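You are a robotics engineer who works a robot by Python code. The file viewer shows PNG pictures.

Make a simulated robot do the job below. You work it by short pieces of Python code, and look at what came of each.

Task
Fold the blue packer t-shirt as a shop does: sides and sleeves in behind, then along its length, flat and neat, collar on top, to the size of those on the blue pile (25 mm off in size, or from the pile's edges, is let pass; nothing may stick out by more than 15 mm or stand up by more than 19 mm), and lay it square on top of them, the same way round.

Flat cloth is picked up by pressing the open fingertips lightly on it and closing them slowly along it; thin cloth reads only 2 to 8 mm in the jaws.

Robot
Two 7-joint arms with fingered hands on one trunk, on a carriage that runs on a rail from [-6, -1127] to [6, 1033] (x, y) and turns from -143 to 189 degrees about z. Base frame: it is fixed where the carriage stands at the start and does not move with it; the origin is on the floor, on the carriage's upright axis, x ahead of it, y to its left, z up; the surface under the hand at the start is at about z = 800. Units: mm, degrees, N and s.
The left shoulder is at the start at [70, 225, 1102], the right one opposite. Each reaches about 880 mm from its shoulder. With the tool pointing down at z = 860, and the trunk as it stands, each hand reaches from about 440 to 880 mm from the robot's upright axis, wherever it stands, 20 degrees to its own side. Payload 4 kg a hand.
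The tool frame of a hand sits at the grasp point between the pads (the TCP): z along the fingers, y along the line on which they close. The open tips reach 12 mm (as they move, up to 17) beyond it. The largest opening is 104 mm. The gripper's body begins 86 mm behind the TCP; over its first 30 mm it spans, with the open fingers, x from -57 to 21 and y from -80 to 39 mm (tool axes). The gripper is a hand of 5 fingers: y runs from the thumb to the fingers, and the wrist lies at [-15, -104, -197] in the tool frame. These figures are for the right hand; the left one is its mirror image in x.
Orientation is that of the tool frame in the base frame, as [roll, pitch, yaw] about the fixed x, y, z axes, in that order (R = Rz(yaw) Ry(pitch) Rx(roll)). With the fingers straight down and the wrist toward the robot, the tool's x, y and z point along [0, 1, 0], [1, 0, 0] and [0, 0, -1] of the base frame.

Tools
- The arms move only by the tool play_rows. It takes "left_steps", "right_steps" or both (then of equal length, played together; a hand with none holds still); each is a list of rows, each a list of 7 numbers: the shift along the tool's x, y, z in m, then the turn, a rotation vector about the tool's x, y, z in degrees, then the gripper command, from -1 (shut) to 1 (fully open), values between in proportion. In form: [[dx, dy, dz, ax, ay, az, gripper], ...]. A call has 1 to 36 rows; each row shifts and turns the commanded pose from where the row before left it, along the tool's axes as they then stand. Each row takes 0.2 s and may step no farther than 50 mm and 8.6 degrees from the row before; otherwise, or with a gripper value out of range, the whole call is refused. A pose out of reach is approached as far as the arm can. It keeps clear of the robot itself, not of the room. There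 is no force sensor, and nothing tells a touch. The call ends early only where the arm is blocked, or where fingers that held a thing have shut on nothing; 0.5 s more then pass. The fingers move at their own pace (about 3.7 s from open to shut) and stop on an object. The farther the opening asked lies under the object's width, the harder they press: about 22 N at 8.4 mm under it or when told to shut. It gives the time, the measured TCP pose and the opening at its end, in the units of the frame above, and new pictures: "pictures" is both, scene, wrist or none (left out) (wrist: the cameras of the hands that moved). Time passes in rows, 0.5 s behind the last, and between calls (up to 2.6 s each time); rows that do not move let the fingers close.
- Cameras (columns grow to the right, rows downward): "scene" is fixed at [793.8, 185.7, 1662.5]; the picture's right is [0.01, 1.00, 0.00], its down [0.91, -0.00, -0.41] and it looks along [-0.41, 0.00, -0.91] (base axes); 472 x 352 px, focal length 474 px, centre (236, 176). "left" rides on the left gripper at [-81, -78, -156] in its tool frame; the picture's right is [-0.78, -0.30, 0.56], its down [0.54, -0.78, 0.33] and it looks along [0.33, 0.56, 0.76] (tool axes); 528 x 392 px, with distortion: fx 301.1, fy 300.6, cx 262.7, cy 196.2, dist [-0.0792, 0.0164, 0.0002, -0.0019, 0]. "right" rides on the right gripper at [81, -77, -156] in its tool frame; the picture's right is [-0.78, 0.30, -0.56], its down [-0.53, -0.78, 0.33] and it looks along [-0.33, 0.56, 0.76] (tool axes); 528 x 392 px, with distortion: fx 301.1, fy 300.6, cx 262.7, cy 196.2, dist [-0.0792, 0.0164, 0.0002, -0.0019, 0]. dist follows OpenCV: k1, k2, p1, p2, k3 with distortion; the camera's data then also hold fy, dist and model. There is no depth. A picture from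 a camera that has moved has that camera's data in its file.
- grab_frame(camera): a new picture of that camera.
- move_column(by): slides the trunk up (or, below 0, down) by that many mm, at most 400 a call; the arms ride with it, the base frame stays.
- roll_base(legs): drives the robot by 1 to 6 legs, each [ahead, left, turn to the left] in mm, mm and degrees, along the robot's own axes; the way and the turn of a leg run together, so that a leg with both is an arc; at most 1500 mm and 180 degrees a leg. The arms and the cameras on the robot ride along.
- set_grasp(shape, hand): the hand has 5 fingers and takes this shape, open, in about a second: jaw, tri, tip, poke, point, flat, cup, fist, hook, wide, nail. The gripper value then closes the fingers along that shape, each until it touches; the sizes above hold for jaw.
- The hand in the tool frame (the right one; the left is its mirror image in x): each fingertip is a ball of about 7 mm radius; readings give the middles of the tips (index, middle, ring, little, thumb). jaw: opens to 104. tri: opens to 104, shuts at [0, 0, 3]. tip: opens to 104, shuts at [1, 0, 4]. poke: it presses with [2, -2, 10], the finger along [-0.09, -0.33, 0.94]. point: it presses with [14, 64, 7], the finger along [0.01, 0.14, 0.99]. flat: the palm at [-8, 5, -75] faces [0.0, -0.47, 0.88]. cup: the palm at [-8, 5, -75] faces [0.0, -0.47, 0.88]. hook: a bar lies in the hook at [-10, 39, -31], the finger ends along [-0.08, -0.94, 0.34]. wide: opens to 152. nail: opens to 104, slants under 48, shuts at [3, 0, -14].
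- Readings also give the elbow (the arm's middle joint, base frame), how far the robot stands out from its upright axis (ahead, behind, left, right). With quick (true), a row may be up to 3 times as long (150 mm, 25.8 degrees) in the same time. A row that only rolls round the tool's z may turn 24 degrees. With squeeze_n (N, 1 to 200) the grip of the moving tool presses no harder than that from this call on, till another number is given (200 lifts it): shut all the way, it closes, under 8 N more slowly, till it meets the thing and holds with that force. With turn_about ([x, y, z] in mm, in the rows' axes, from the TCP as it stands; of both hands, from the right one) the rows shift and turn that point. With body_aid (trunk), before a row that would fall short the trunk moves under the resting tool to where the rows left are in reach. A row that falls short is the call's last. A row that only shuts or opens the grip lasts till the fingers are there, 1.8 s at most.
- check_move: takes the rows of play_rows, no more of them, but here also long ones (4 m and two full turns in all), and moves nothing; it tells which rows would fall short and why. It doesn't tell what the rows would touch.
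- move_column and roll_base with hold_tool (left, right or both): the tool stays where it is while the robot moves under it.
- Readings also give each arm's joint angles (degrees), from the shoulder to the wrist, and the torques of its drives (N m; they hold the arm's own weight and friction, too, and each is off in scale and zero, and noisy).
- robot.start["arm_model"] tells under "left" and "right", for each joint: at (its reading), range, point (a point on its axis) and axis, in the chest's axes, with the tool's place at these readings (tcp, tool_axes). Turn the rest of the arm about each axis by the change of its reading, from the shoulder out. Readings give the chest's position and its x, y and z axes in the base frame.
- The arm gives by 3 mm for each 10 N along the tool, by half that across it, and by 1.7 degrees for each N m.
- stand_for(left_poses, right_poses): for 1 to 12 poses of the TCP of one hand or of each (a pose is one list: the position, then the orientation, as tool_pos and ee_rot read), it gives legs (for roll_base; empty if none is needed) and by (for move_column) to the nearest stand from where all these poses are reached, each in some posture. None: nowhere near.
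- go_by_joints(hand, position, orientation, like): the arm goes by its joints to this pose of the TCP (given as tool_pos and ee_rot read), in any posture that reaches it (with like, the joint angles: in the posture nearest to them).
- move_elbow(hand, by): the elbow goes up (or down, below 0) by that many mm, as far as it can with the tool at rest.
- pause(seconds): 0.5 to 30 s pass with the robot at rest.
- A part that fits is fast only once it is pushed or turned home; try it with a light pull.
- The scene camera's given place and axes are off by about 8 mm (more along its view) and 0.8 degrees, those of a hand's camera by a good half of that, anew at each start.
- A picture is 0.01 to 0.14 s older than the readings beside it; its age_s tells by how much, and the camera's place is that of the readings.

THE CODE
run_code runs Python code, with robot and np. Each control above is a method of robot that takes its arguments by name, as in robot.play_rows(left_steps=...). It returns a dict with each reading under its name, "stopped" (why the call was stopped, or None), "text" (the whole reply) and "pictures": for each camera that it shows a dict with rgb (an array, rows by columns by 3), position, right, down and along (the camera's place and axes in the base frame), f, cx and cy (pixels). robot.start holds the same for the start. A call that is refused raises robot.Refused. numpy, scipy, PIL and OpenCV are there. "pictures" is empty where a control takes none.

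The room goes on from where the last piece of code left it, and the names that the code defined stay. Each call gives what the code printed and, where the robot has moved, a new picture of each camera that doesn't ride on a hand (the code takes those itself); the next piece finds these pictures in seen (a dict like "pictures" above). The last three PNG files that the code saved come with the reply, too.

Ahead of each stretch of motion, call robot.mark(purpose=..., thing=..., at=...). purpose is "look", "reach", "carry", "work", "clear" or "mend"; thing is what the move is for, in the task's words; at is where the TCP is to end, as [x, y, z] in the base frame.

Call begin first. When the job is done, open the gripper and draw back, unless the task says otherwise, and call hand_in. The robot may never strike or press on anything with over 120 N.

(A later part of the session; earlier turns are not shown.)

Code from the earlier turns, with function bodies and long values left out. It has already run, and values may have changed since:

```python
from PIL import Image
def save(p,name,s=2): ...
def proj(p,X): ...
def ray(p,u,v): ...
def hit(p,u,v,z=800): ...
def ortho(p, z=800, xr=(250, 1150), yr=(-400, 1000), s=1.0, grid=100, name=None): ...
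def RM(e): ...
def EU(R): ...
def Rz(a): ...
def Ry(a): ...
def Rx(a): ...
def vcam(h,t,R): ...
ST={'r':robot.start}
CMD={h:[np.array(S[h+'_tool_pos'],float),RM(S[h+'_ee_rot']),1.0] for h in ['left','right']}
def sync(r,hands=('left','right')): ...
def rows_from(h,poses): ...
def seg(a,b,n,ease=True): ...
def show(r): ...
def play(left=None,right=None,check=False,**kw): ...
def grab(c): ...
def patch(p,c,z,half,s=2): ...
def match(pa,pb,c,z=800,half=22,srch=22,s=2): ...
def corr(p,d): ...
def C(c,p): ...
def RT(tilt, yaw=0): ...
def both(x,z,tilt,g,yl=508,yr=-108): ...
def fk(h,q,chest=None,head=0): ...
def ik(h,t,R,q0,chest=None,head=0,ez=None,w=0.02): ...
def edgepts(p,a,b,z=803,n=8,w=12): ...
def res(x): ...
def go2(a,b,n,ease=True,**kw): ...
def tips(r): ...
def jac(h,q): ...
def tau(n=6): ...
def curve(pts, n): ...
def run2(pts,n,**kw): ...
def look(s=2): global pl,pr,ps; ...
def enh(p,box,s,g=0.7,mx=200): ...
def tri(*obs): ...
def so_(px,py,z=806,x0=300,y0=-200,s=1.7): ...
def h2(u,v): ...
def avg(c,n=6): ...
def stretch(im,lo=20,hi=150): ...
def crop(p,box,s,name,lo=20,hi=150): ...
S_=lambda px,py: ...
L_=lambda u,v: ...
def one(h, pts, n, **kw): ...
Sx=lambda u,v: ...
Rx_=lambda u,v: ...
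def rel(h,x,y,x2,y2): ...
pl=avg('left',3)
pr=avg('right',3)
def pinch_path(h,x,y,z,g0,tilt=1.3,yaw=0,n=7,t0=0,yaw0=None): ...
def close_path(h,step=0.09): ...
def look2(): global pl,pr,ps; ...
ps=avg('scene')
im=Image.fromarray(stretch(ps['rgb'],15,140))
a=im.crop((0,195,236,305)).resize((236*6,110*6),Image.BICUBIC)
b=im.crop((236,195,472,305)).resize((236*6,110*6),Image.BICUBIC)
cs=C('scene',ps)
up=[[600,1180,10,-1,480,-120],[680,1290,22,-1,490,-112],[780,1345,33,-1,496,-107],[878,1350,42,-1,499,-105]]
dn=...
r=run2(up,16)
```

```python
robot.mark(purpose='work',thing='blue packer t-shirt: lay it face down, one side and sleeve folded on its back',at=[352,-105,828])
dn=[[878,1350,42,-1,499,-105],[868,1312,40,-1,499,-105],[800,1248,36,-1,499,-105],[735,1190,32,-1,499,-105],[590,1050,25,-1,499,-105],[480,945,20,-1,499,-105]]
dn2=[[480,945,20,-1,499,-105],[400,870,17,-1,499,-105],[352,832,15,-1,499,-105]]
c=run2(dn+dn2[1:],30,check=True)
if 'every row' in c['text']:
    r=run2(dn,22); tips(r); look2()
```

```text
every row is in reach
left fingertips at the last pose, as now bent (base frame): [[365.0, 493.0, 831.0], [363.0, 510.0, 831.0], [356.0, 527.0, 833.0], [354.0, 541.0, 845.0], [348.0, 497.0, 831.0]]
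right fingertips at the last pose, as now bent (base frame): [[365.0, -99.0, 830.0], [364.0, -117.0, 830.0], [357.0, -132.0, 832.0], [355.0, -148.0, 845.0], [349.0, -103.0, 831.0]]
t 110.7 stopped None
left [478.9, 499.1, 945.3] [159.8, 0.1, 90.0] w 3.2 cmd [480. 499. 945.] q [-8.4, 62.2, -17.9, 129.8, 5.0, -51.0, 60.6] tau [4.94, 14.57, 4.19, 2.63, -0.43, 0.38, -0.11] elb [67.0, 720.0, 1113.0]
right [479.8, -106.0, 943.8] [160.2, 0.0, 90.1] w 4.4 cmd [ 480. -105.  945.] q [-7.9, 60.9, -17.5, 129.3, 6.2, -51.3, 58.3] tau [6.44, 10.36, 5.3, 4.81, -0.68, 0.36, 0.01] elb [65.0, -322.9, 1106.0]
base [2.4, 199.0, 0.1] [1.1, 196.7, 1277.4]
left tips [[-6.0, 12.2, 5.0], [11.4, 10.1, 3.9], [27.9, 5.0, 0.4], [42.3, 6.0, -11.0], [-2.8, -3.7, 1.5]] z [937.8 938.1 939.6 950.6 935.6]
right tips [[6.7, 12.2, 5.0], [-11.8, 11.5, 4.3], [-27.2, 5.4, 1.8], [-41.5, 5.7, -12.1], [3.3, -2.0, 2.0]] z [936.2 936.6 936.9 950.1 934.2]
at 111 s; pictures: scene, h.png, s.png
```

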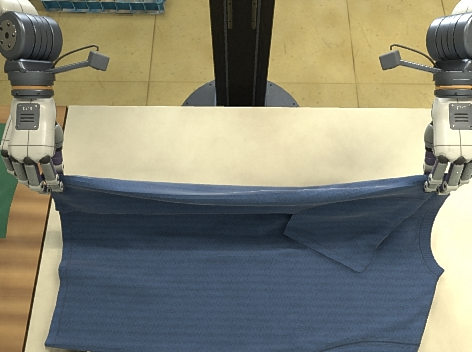

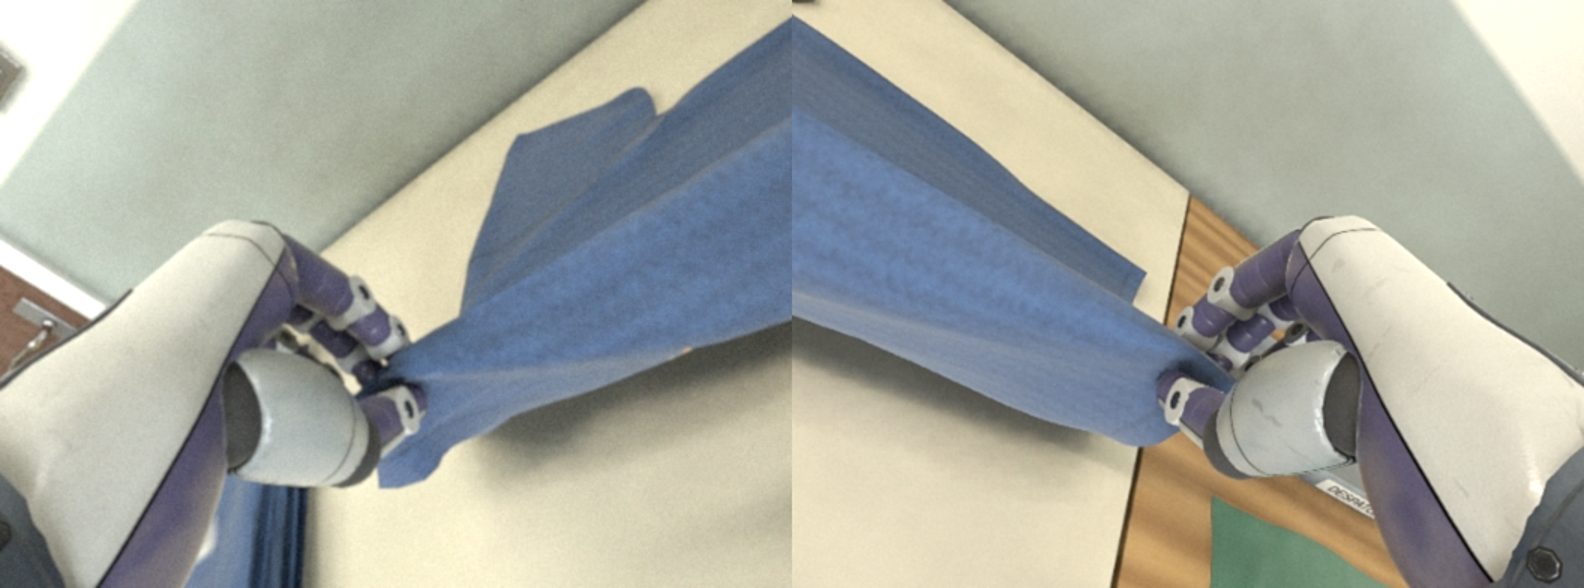

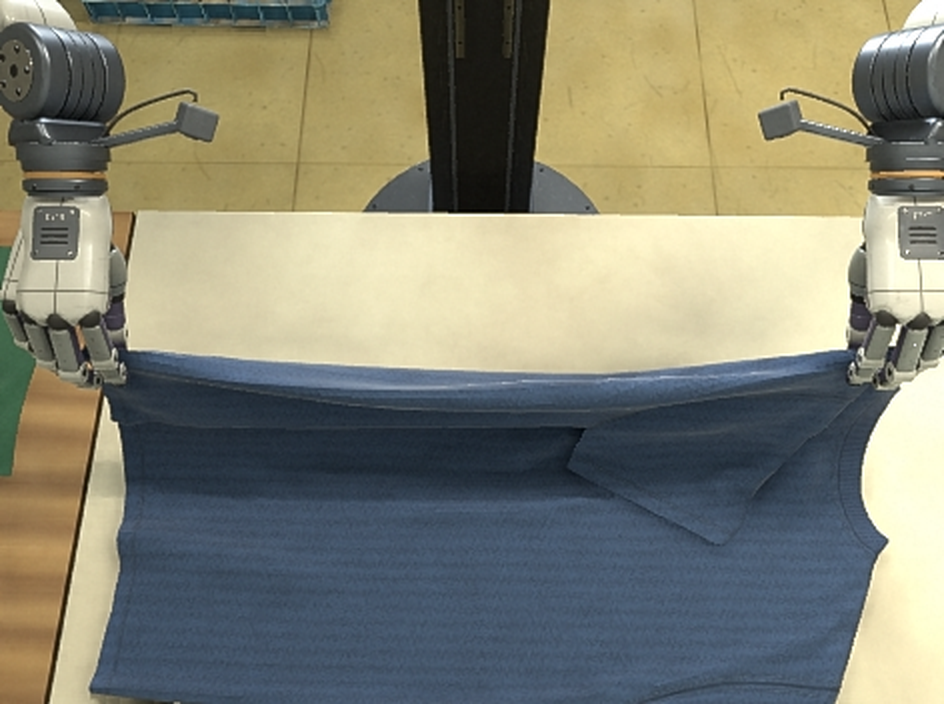

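```python
r=run2([[480,945,20,-1,499,-105],[425,895,18,-1,504,-108],[385,858,17,-1,506,-109],[356,828,15,-1,506,-109]],10); tips(r); look2()
Image.fromarray(stretch(ortho(C('scene',ps),z=808,xr=(300,745),yr=(-200,620),s=1.7,grid=50),15,160)).save('s.png')
```

```text
t 113.9 stopped None
left [355.1, 506.0, 827.7] [165.0, 0.1, 89.7] w 3.2 cmd [356. 506. 828.] q [-38.7, 55.3, -11.7, 127.1, -19.8, -38.2, 71.0] tau [0.46, 11.14, 2.81, 3.29, -0.29, 0.08, -0.18] elb [-36.0, 699.0, 1111.0]
right [355.3, -109.7, 826.9] [164.8, -0.1, 89.9] w 4.4 cmd [ 356. -109.  828.] q [-38.2, 53.2, -11.5, 127.1, -19.1, -38.4, 68.3] tau [0.8, 8.11, 3.28, 5.95, -0.45, 0.06, -0.03] elb [-43.0, -298.0, 1102.0]
base [2.4, 199.0, 0.1] [0.8, 196.7, 1276.7]
left tips [[-6.0, 12.2, 5.0], [11.4, 10.1, 3.9], [27.9, 5.0, 0.4], [42.3, 6.0, -11.0], [-2.8, -3.7, 1.5]] z [819.  819.5 821.6 832.8 818.3]
right tips [[6.7, 12.2, 5.0], [-11.8, 11.5, 4.3], [-27.2, 5.4, 1.8], [-41.5, 5.7, -12.1], [3.3, -2.0, 2.0]] z [818.3 818.7 819.5 833.  817.5]
at 114 s; pictures: scene, h.png, s.png
```

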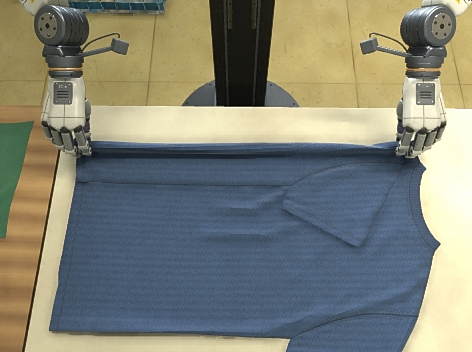

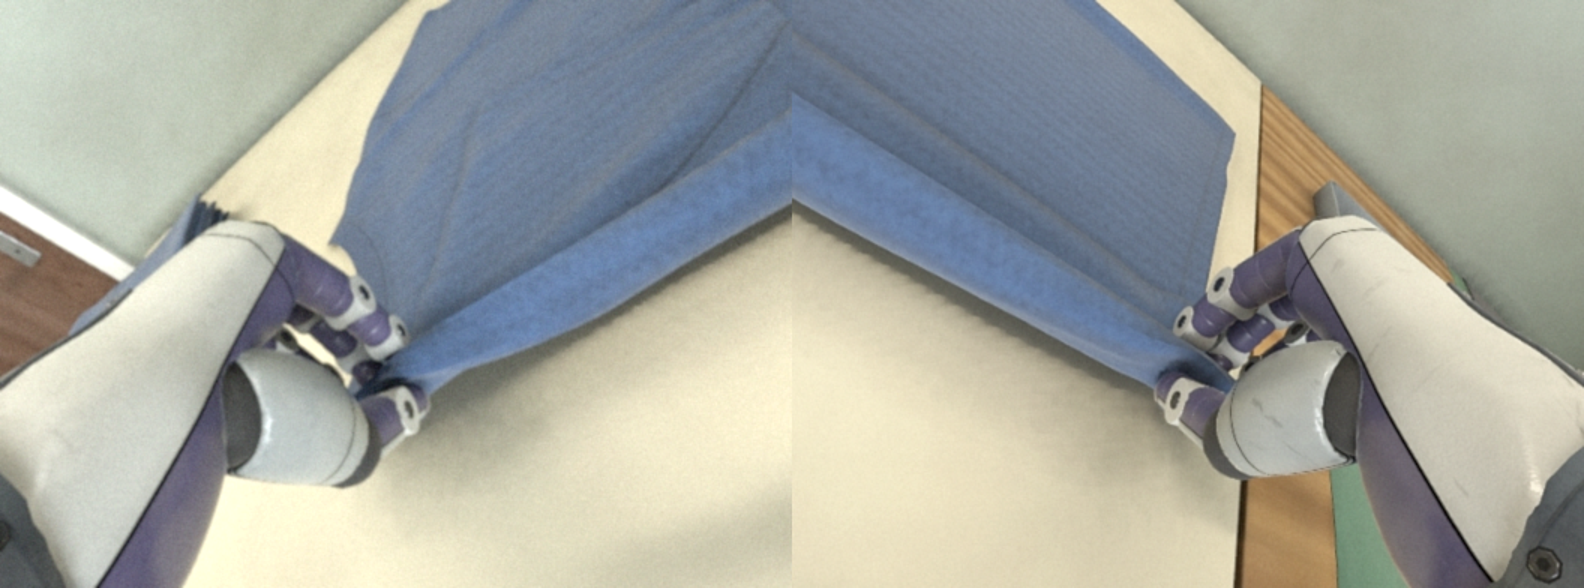

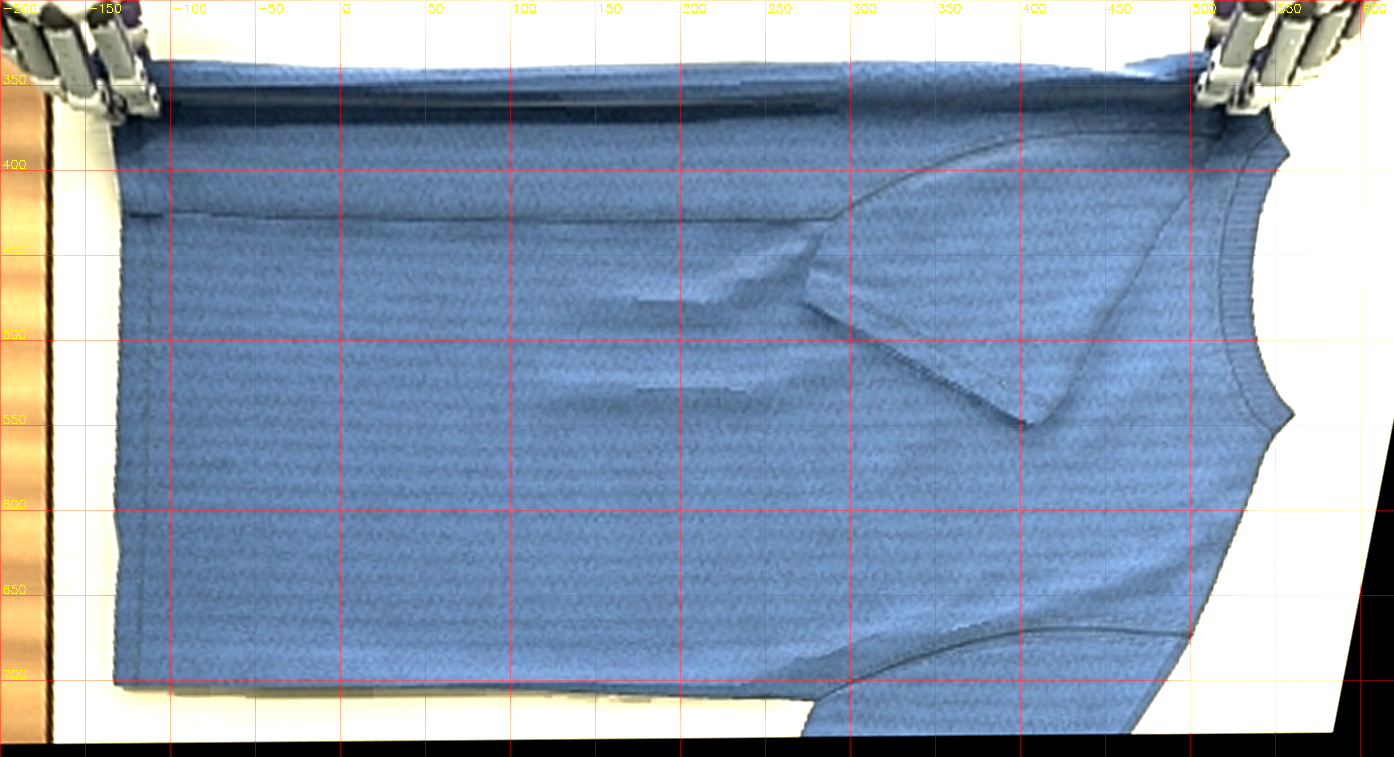

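```python
robot.mark(purpose='clear',thing='blue packer t-shirt, first side crease',at=[420,-108,900])
seq=[(355,824,21,-1,505,-108),(354,821,27,-1,504,-107),(353,820,30,-1,503,-106),(351,821,30,-0.8,503,-106),(348,822,30,-0.6,503,-106),(345,824,30,-0.4,503,-106),(342,828,30,-0.25,503,-106),(338,835,29,-0.1,503,-106),(337,848,26,0,503,-106),(345,868,20,0,503,-106),(370,890,14,0,500,-106),(410,905,9,0,492,-106),(450,912,6,0,484,-106)]
w=[both(*s) for s in seq]
c=play(left=[a for a,b in w],right=[b for a,b in w],check=True)
if 'every row' in c['text']:
    r=play(left=[a for a,b in w],right=[b for a,b in w]); look2(); D0=(pl,pr,ps)
    Image.fromarray(stretch(ortho(C('scene',ps),z=808,xr=(300,745),yr=(-200,620),s=1.7,grid=50),15,160)).save('s.png')
```

```text
every row is in reach
left fingertips at the last pose, as now bent (base frame): [[461.0, 478.0, 909.0], [459.0, 495.0, 909.0], [454.0, 512.0, 912.0], [454.0, 526.0, 925.0], [445.0, 482.0, 911.0]]
right fingertips at the last pose, as now bent (base frame): [[463.0, -100.0, 908.0], [461.0, -119.0, 909.0], [455.0, -134.0, 911.0], [454.0, -149.0, 924.0], [447.0, -104.0, 910.0]]
t 117.1 stopped None
left [449.5, 484.2, 911.9] [174.3, -0.1, 89.8] w 51.3 cmd [450. 484. 912.] q [-3.3, 57.9, -20.2, 129.2, 19.9, -63.3, 49.1] tau [5.83, 12.87, 3.78, 2.46, -0.37, 0.57, -0.12] elb [80.0, 706.0, 1088.9]
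right [450.8, -107.2, 910.5] [174.3, 0.0, 89.9] w 51.5 cmd [ 450. -106.  912.] q [-5.2, 59.4, -17.7, 127.8, 21.8, -60.8, 48.1] tau [5.43, 9.37, 5.31, 5.33, -0.64, 0.66, 0.04] elb [73.0, -318.0, 1097.0]
base [2.4, 199.0, 0.1] [1.7, 196.7, 1276.5]
at 117 s; pictures: scene, h.png, s.png
```

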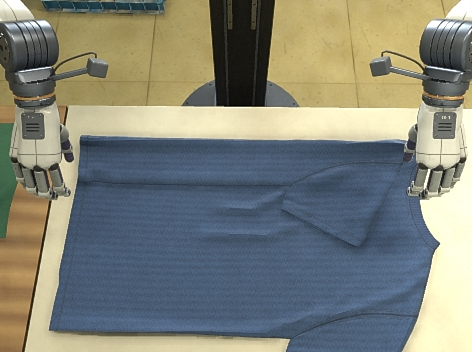

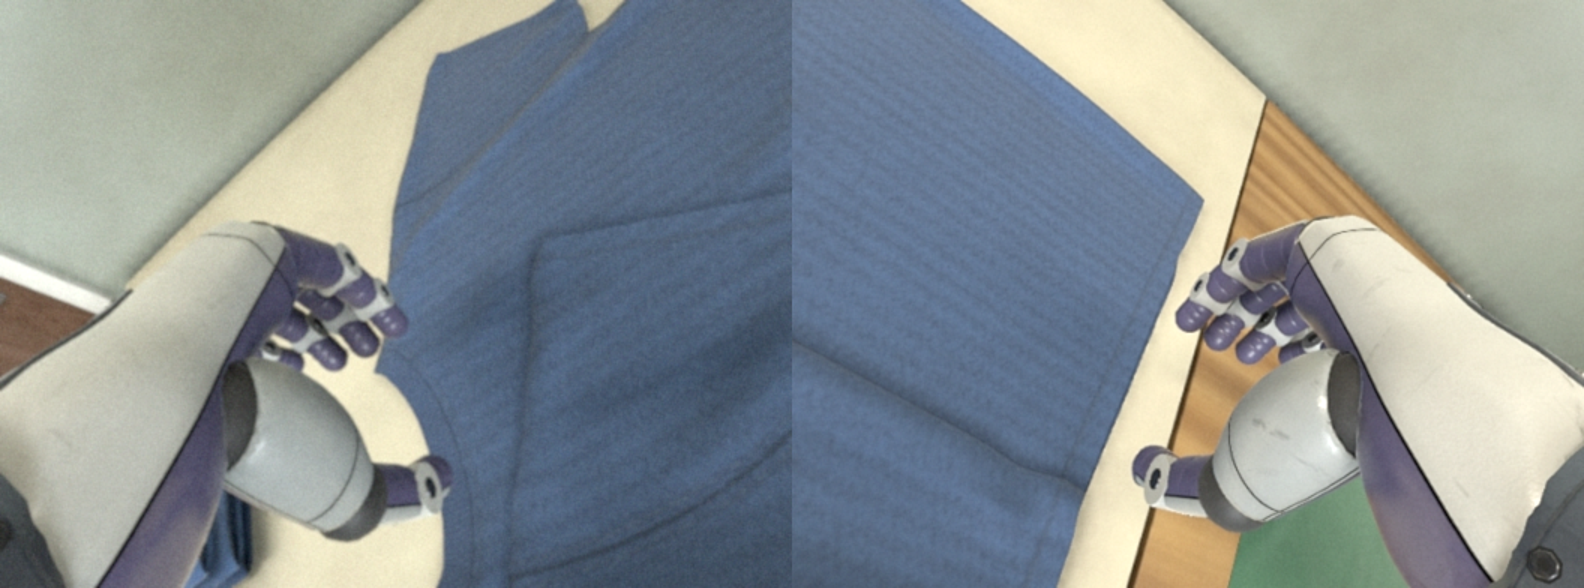

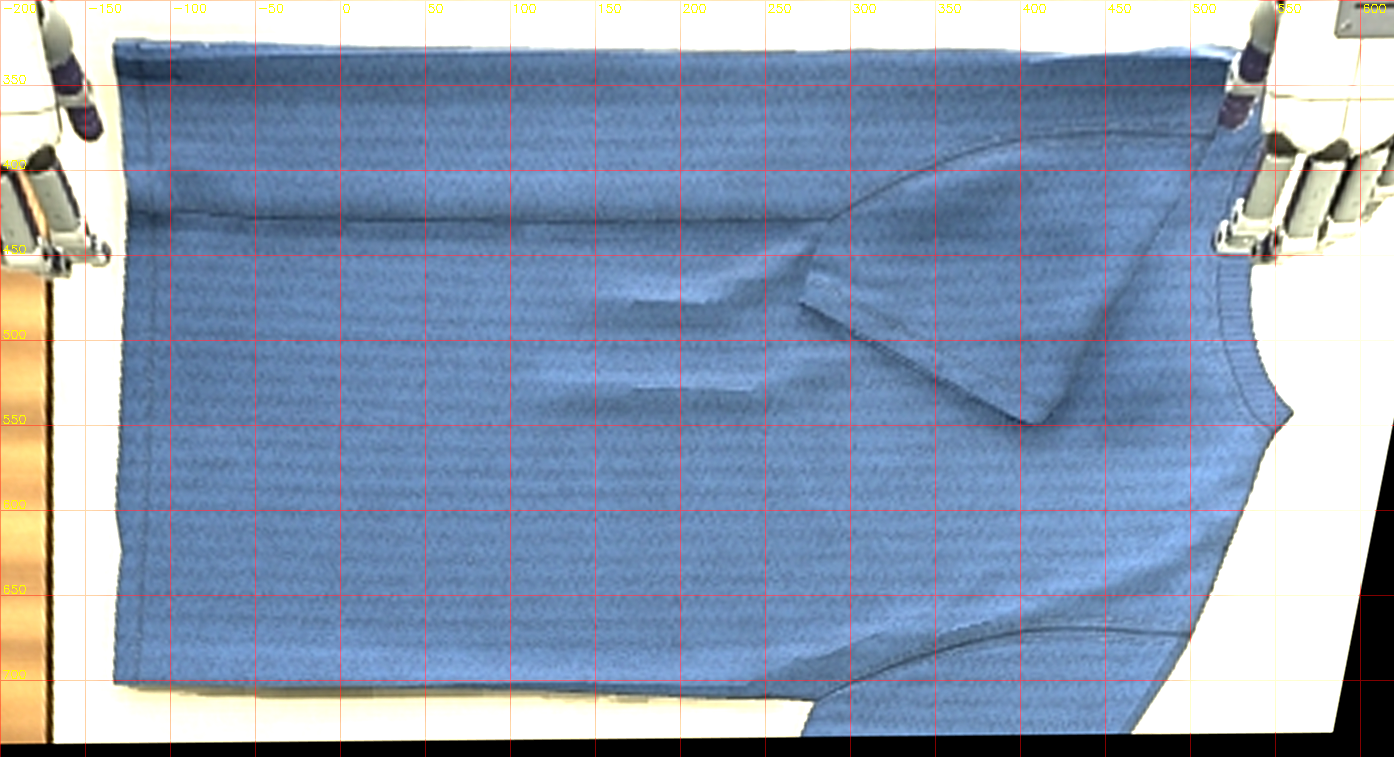

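```python
robot.mark(purpose='reach',thing='blue packer t-shirt, far hem corner and far sleeve',at=[690,-108,875])
r=robot.move_column(by=-165,hold_tool='both'); sync(r); show(r)
r=play(left=one('left',[[*CMD['left'][0],6,0,0],[640,430,915,3,0,0],[775,392,885,0,0,-0.05]],11),
       right=one('right',[[*CMD['right'][0],6,0,0],[600,-106,905,3,0,0],[680,-106,878,0,0,-0.05]],11))
pl=avg('left',3); pr=avg('right',3); ps=avg('scene',3)
a=stretch(ortho(C('left',pl),z=808,xr=(640,900),yr=(240,520),s=2.6,grid=25),15,150); b=stretch(ortho(C('right',pr),z=808,xr=(560,820),yr=(-180,80),s=2.6,grid=25),15,150)
Image.fromarray(np.hstack([b,a])).save('r.png')
```

```text
t 120.2 stopped None
left [448.5, 484.3, 912.8] [174.1, 0.0, 89.9] w 51.3 cmd [448.5 484.3 912.8] q [17.6, 65.7, -11.7, 139.8, 46.3, -84.7, 48.9] tau [6.48, 13.55, 3.88, 0.57, -0.42, 0.64, -0.12] elb [134.0, 730.0, 981.0]
right [450.1, -106.6, 912.0] [174.0, 0.0, 89.9] w 51.5 cmd [ 450.1 -106.6  912. ] q [14.1, 69.3, -8.9, 138.5, 48.1, -80.3, 48.4] tau [6.93, 10.46, 5.14, 1.81, -0.72, 0.59, -0.02] elb [119.0, -345.0, 997.0]
base [2.4, 199.0, 0.1] [1.2, 196.7, 1111.7]
t 122.8 stopped None
left [774.8, 391.6, 885.8] [179.7, -0.3, 89.7] w 49.9 cmd [775. 392. 885.] q [66.4, 17.1, -39.9, 57.0, 31.9, -73.8, 21.4] tau [18.47, 2.46, 3.03, 3.0, -0.15, 0.81, -0.06] elb [379.0, 509.0, 994.0]
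right [679.5, -106.2, 876.8] [-179.9, -0.1, 90.1] w 50.1 cmd [ 680. -106.  878.] q [51.8, 37.6, -33.0, 84.7, 40.4, -79.8, 22.1] tau [16.6, 4.83, 4.7, 5.48, -0.29, 0.79, 0.14] elb [298.0, -228.0, 954.0]
base [2.4, 199.0, 0.1] [0.8, 196.7, 1111.8]
at 123 s; pictures: scene, r.png
```

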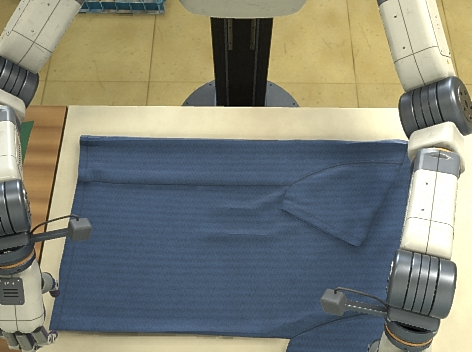

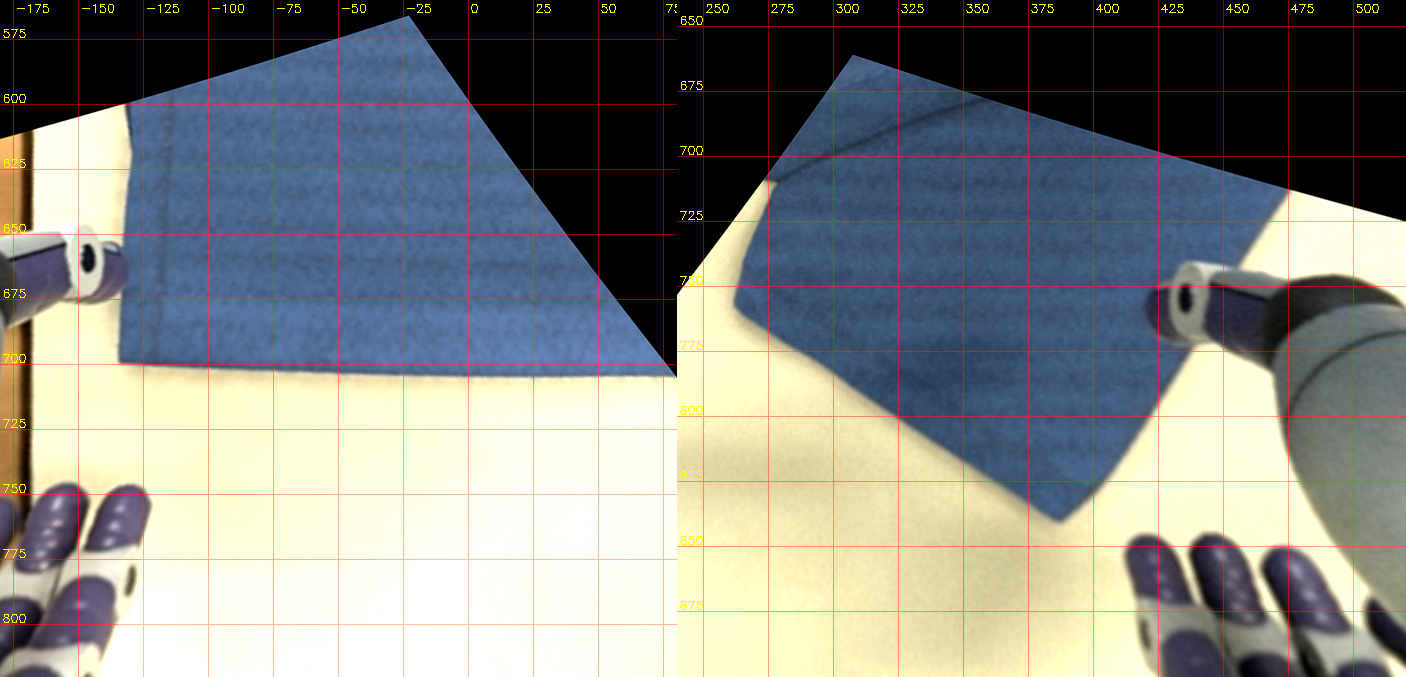

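```python
def edge_close(h,dirv,step=0.1):
    # close with the thumb staying put: the TCP moves toward the thumb
    t,R,g=CMD[h]; n=int(np.ceil((g+1)/step)); out=[]
    gs=list(np.linspace(g,-1,n+1)[1:])+[-1,-1,-1]
    for i,v in enumerate(gs):
        vv=gs[i-1] if i>0 else g
        s=min((g-vv)*26,(g+1)*26-2)
        out.append((t-np.array(dirv)*s,R,float(v)))
    return out
a=pinch_path('left',818,383,811.5,-0.15,tilt=2,n=6); b=pinch_path('right',685,-108,811,-0.15,tilt=1.5,n=6)
c=play(left=a,right=b,check=True)
if 'every row' in c['text']:
    robot.mark(purpose='reach',thing='blue packer t-shirt, far hem corner and far sleeve tip',at=[685,-108,812])
    r=play(left=a,right=b); tips(r)
    r=play(left=edge_close('left',[1,0,0]),right=edge_close('right',[1,0,0])); tips(r); look2()
```

```text
every row is in reach
left fingertips at the last pose, as now bent (base frame): [[851.0, 377.0, 809.0], [851.0, 394.0, 809.0], [852.0, 411.0, 813.0], [853.0, 426.0, 825.0], [787.0, 383.0, 808.0]]
right fingertips at the last pose, as now bent (base frame): [[717.0, -102.0, 807.0], [717.0, -119.0, 807.0], [717.0, -135.0, 811.0], [719.0, -151.0, 823.0], [652.0, -108.0, 807.0]]
t 124.5 stopped None
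left [818.6, 382.3, 816.3] [178.0, -0.1, 89.8] w 45.3 cmd [818.  383.  811.5] q [69.1, 7.9, -40.1, 31.6, 30.3, -55.4, 15.1] tau [17.34, 0.59, 1.33, 2.14, 0.02, 0.38, -0.19] elb [393.0, 455.0, 1006.0]
right [684.2, -107.8, 813.5] [178.7, -0.1, 90.2] w 44.6 cmd [ 685. -108.  811.] q [45.8, 36.7, -33.6, 81.7, 37.1, -70.6, 21.7] tau [13.31, 4.33, 3.01, 3.71, -0.24, 0.15, -0.15] elb [282.0, -223.0, 929.0]
base [2.4, 199.0, 0.1] [-0.4, 196.8, 1112.0]
left tips [[-6.6, 29.1, 4.1], [11.5, 30.1, 4.1], [28.3, 30.4, 0.5], [43.4, 32.5, -11.6], [-0.1, -29.0, 2.0]] z [806.2 806.3 809.9 822.1 806.3]
right tips [[5.8, 28.6, 3.8], [-11.1, 29.3, 4.5], [-27.4, 30.3, -0.7], [-43.6, 32.0, -12.0], [0.3, -30.1, 3.2]] z [803.4 802.6 807.8 819.1 802.6]
t 127.7 stopped None
left [797.7, 383.7, 814.4] [177.7, -0.1, 89.8] w 3.5 cmd [797.9 383.  811.5] q [63.7, 12.6, -40.3, 45.5, 28.7, -60.7, 19.9] tau [16.91, 1.04, 1.96, 2.22, 0.04, 0.3, -0.19] elb [378.0, 483.0, 977.0]
right [663.9, -108.5, 812.4] [178.6, -0.1, 90.1] w 5.8 cmd [ 664.9 -108.   811. ] q [42.7, 39.1, -32.7, 87.3, 37.1, -71.8, 23.9] tau [13.63, 5.79, 3.95, 4.65, -0.06, 0.21, -0.04] elb [266.0, -235.0, 924.0]
base [2.4, 199.0, 0.1] [0.1, 196.7, 1111.8]
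left tips [[-8.3, 9.1, 4.0], [11.6, 8.7, 4.3], [28.0, 4.4, 1.4], [42.8, 7.2, -11.4], [0.3, 1.6, -1.5]] z [803.8 803.5 806.2 819.2 809. ]
right tips [[7.7, 11.6, 5.2], [-10.7, 9.9, 3.6], [-27.3, 4.8, -0.1], [-42.0, 6.7, -12.4], [3.3, -3.1, 0.7]] z [800.5 802.  805.6 817.9 804.6]
at 128 s; pictures: scene, h.png, s.png
```

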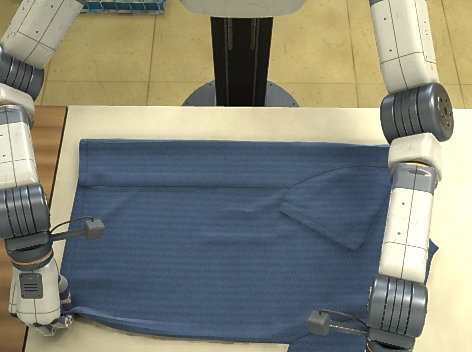

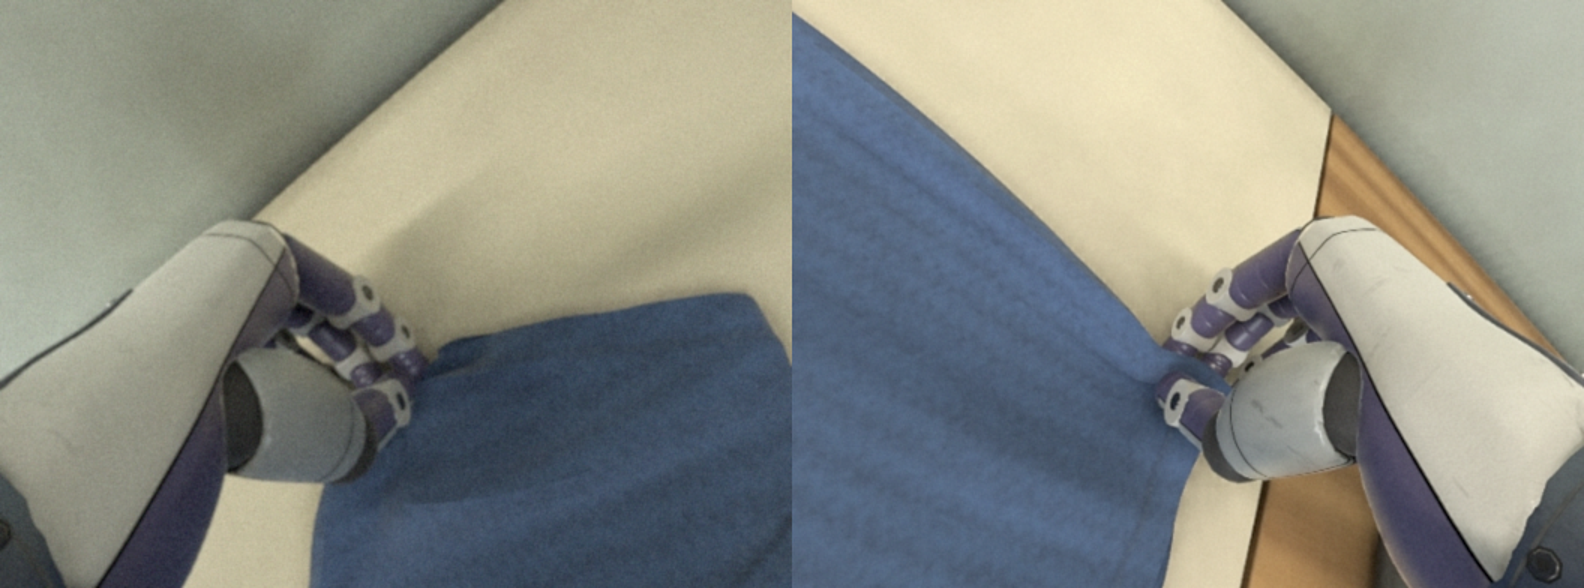

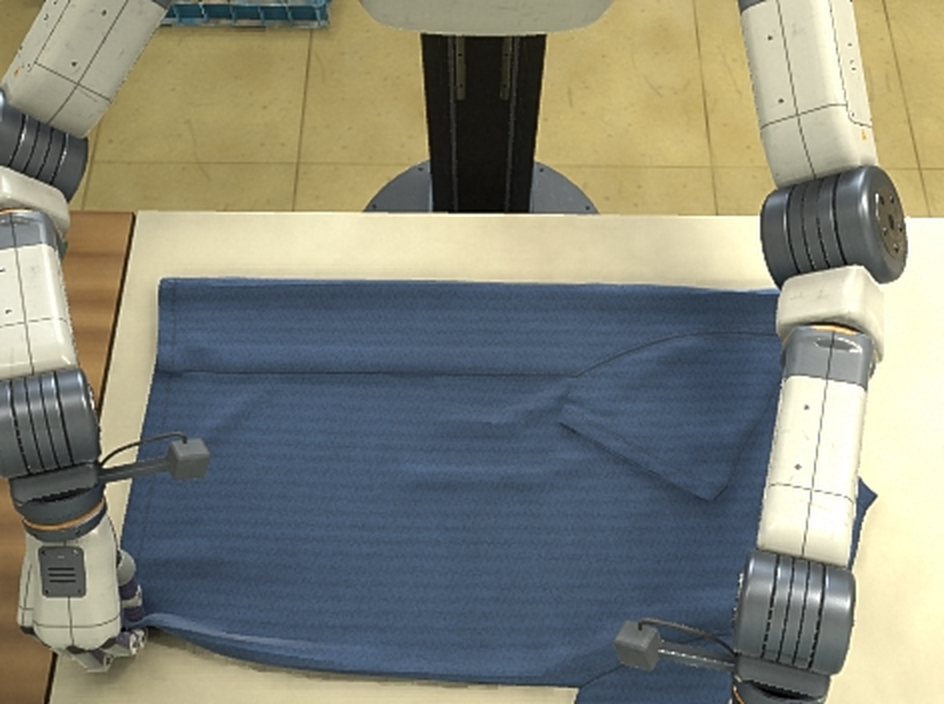

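```python
robot.mark(purpose='work',thing='blue packer t-shirt: fold the second side and sleeve in behind',at=[424,385,832])
r=play(left=one('left',[[798,383,811.5,2,0,-1],[783,384,855,2,0,-1],[715,385,945,3,0,-1],[620,386,988,5,0,-1]],13),
       right=one('right',[[665,-108,811,1.5,0,-1],[661,-108,828,2,0,-1],[643,-109,856,3,0,-1],[613,-110,872,5,0,-1]],13)); tips(r); look2()
```

```text
t 130.9 stopped None
left [619.9, 386.2, 988.3] [175.0, -0.1, 90.1] w 0.0 cmd [620. 386. 988.] q [59.2, 31.3, -34.9, 105.3, 35.7, -100.3, 38.2] tau [15.32, 2.95, 4.01, 1.21, -0.23, 0.57, -0.16] elb [335.0, 588.0, 974.0]
right [612.5, -109.6, 871.2] [175.2, 0.0, 90.1] w 4.6 cmd [ 613. -110.  872.] q [39.2, 47.3, -28.7, 104.7, 39.6, -77.9, 30.6] tau [14.45, 6.84, 5.87, 3.95, -0.32, 0.62, 0.01] elb [234.0, -272.0, 938.0]
base [2.4, 199.0, 0.1] [1.2, 196.7, 1111.4]
left tips [[-9.1, 8.6, 4.8], [11.8, 8.3, 5.2], [27.2, 1.8, 0.6], [42.6, 4.0, -12.2], [0.4, 3.1, -0.6]] z [977.3 976.9 980.9 993.9 982.2]
right tips [[5.7, 12.1, 5.1], [-11.3, 8.2, 3.1], [-27.0, 3.7, -0.5], [-43.2, 6.0, -12.3], [2.8, -2.7, -0.1]] z [860.1 861.8 865.  877.  864.1]
at 131 s; pictures: scene, h.png, s.png
```

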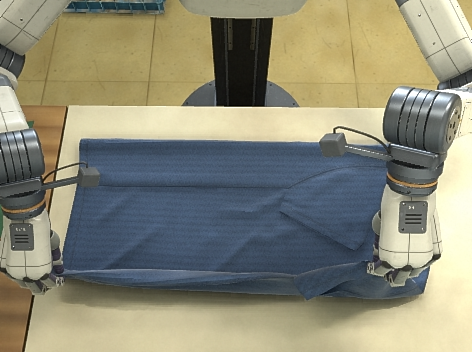

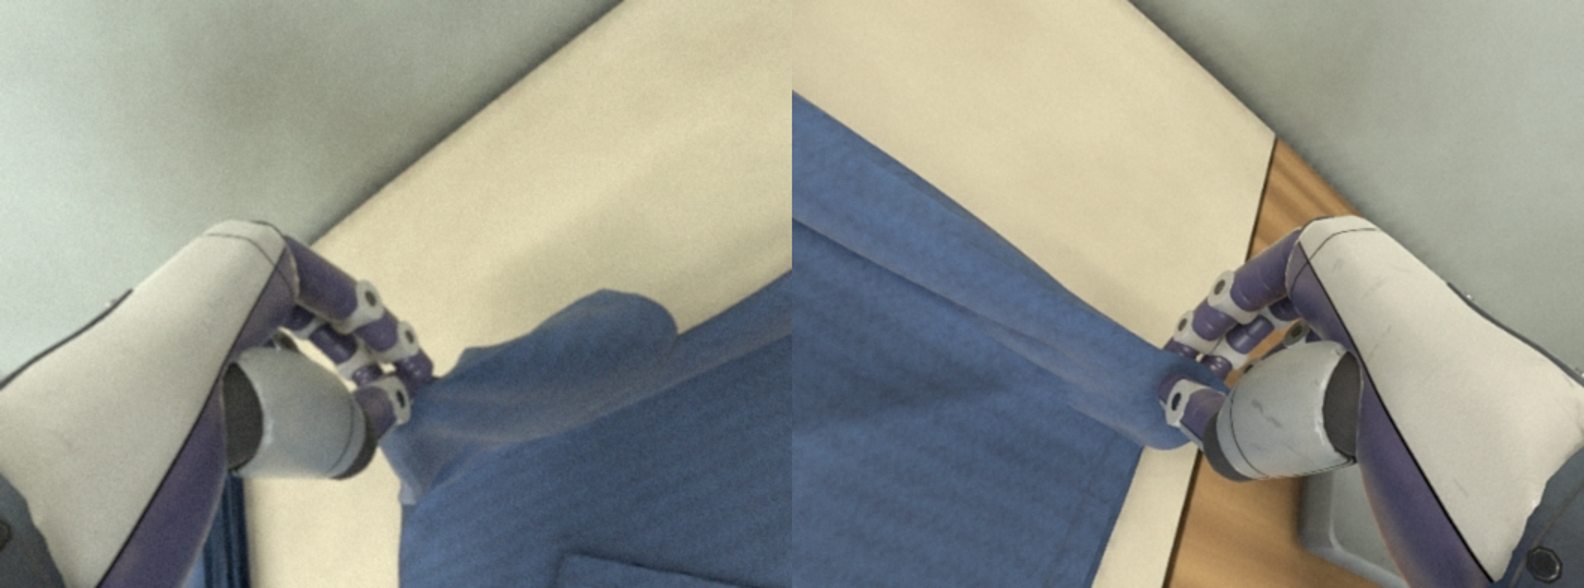

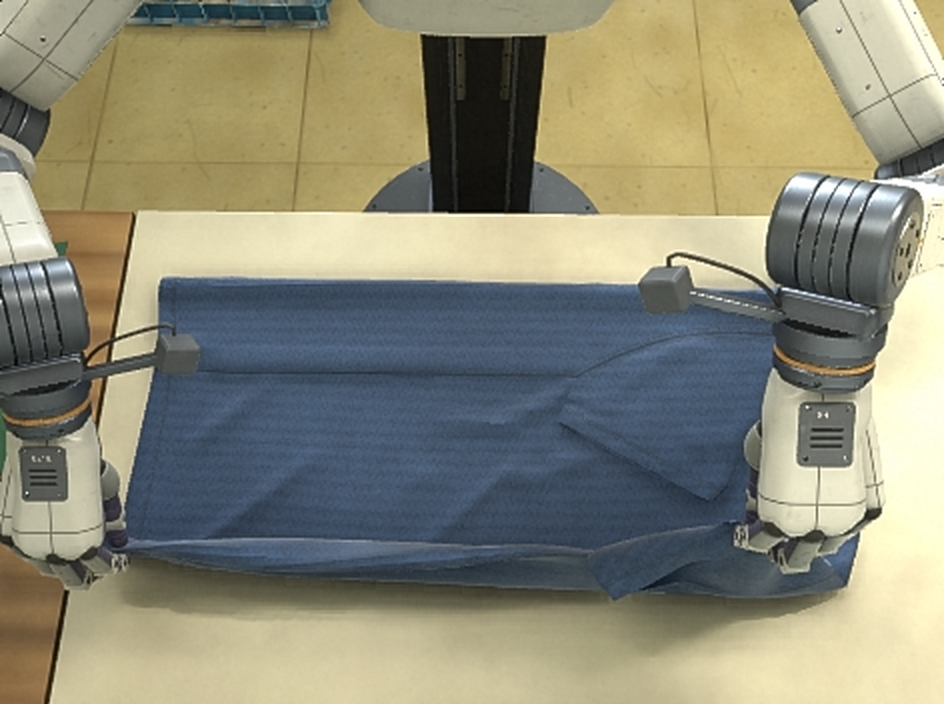

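```python
r=play(left=one('left',[[620,386,988,5,0,-1],[535,388,962,8,0,-1],[465,389,900,12,0,-1],[428,390,845,15,0,-1]],13),
       right=one('right',[[613,-110,872,5,0,-1],[588,-110,866,8,0,-1],[568,-110,848,12,0,-1],[558,-110,830,15,0,-1]],13)); tips(r); look2()
Image.fromarray(stretch(ortho(C('scene',ps),z=810,xr=(300,700),yr=(-200,620),s=1.7,grid=50),15,160)).save('s.png')
```

```text
t 134.1 stopped None
left [453.3, 389.4, 883.3] [167.2, 0.1, 90.1] w 0.0 cmd [428. 390. 845.] q [26.4, 47.8, -34.8, 143.7, 19.3, -94.4, 55.9] tau [8.49, 7.64, 3.42, 1.39, -0.41, 0.42, -0.16] elb [192.0, 665.1, 907.0]
right [560.3, -110.0, 836.9] [166.4, 0.1, 90.2] w 4.6 cmd [ 558. -110.  830.] q [19.8, 54.8, -23.3, 118.7, 29.3, -65.1, 40.4] tau [10.14, 8.22, 5.49, 4.25, -0.49, 0.7, -0.03] elb [156.0, -302.0, 928.0]
base [2.4, 199.0, 0.1] [1.0, 196.8, 1112.3]
left tips [[-9.1, 8.6, 4.8], [11.8, 8.3, 5.2], [27.2, 1.8, 0.6], [42.6, 4.0, -12.2], [0.4, 2.0, -0.9]] z [873.5 873.  876.1 889.  877.6]
right tips [[5.7, 12.1, 5.1], [-11.3, 8.2, 3.1], [-27.0, 3.7, -0.5], [-43.2, 6.0, -12.3], [2.8, -2.7, -0.1]] z [827.8 828.8 831.3 843.3 829.4]
at 134 s; pictures: scene, h.png, s.png
```

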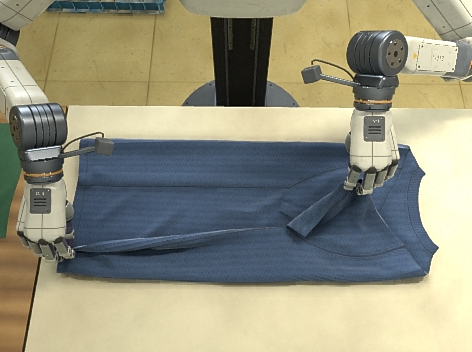

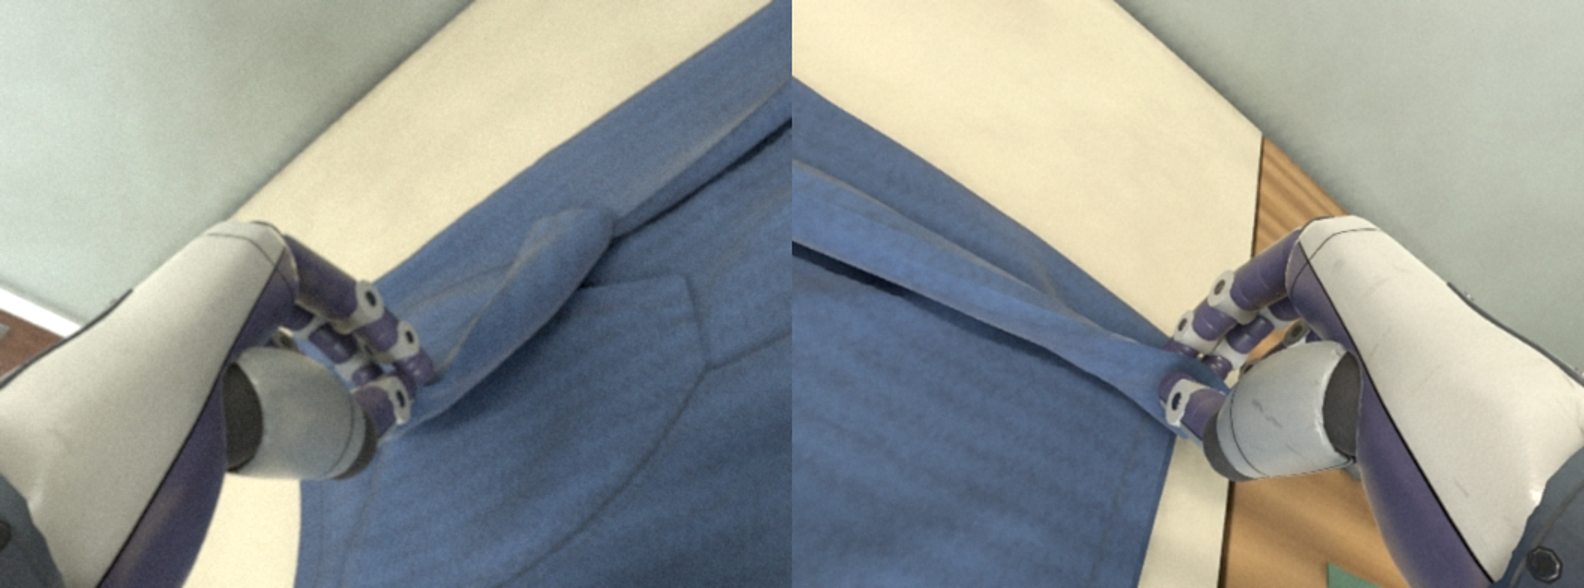

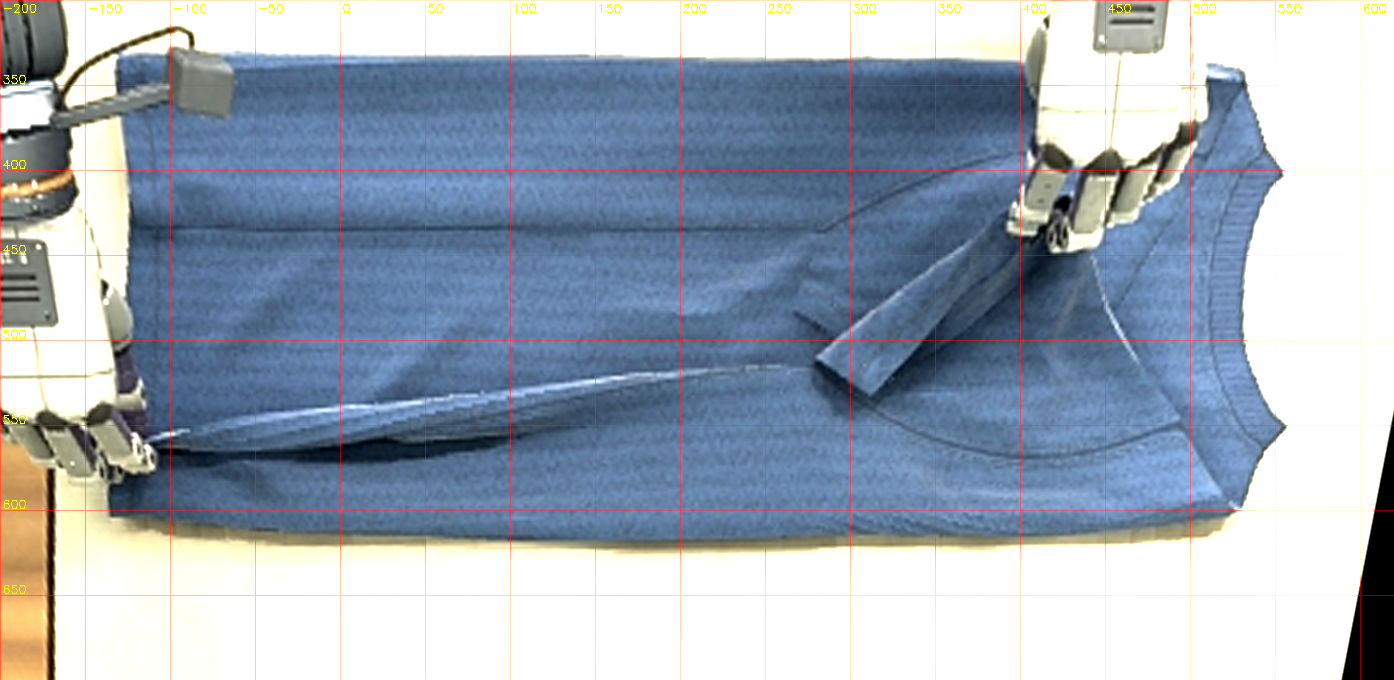

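```python
sync(r); print(r['text'][:300])
r=robot.move_column(by=125,hold_tool='both'); sync(r); show(r)
def relf(h,x,y,z,t0,xe,ye,ze):
    p=one(h,[[*CMD[h][0],t0,0,-1],[x,y,z,28,0,-1]],5)
    p+=[(np.array([x-dx,y,z+dz],float),RT(28),g) for dx,dz,g in [(1,0,-0.8),(3,1,-0.6),(6,3,-0.4),(10,8,-0.25),(15,16,-0.15)]]
    p+=one(h,[[x-15,y,z+16,28,0,-0.15],[x-22,y,z+50,22,0,0],[xe,ye,ze,10,0,0]],6); return p
a=relf('left',440,388,834,13,430,400,935); b=relf('right',557,-110,827,13.6,520,-115,925)
c=play(left=a,right=b,check=True)
if 'every row' in c['text']:
    r=play(left=a,right=b); look2()
    Image.fromarray(stretch(ortho(C('scene',ps),z=810,xr=(300,700),yr=(-200,620),s=1.7,grid=50),15,160)).save('s.png')
```

```text
time_s: 134.1
left_tool_pos: [453.3, 389.4, 883.3]
left_ee_rot: [167.2, 0.1, 90.1]
left_gripper_width: 0.0
left_shape: jaw
left_fingertips: [[-9.1, 8.6, 4.8], [11.8, 8.3, 5.2], [27.2, 1.8, 0.6], [42.6, 4.0, -12.2], [0.4, 2.0, -0.9]]
left_joint angles: [26.4, 47.8, -34.8, 143.7, 19.3, -94.4, 55.9]
le
t 136.6 stopped None
left [453.4, 389.3, 882.8] [166.9, 0.0, 90.1] w 0.0 cmd [453.4 389.3 882.8] q [10.9, 48.8, -42.7, 133.2, -0.1, -74.0, 61.2] tau [6.97, 9.03, 3.48, 3.27, -0.44, 0.35, -0.16] elb [131.0, 669.0, 1009.0]
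right [560.5, -109.8, 835.9] [166.4, 0.1, 90.2] w 4.6 cmd [ 560.5 -109.8  835.9] q [10.4, 48.2, -27.4, 107.1, 16.2, -49.4, 41.9] tau [9.76, 8.86, 5.48, 6.15, -0.4, 0.52, 0.04] elb [130.0, -276.0, 1009.0]
base [2.4, 199.0, 0.1] [1.1, 196.7, 1235.7]
every row is in reach
left fingertips at the last pose, as now bent (base frame): [[439.0, 391.0, 932.0], [438.0, 412.0, 933.0], [432.0, 428.0, 935.0], [432.0, 442.0, 948.0], [432.0, 400.0, 937.0]]
right fingertips at the last pose, as now bent (base frame): [[532.0, -109.0, 923.0], [529.0, -126.0, 924.0], [523.0, -142.0, 927.0], [523.0, -158.0, 939.0], [517.0, -113.0, 925.0]]
t 140.3 stopped None
left [429.9, 400.2, 935.8] [170.0, 0.0, 90.1] w 49.7 cmd [430. 400. 935.] q [12.7, 51.8, -36.2, 141.9, 11.1, -83.5, 58.3] tau [6.41, 10.18, 3.24, 2.62, -0.46, 0.52, -0.14] elb [136.0, 681.0, 1026.0]
right [520.3, -114.9, 925.6] [169.8, 0.1, 89.7] w 51.3 cmd [ 520. -115.  925.] q [10.8, 57.8, -21.2, 122.2, 27.9, -63.5, 43.5] tau [8.4, 9.13, 5.53, 4.38, -0.43, 0.62, -0.01] elb [123.0, -313.0, 1057.0]
base [2.4, 199.0, 0.1] [1.4, 196.7, 1236.8]
at 140 s; pictures: scene, h.png, s.png
```

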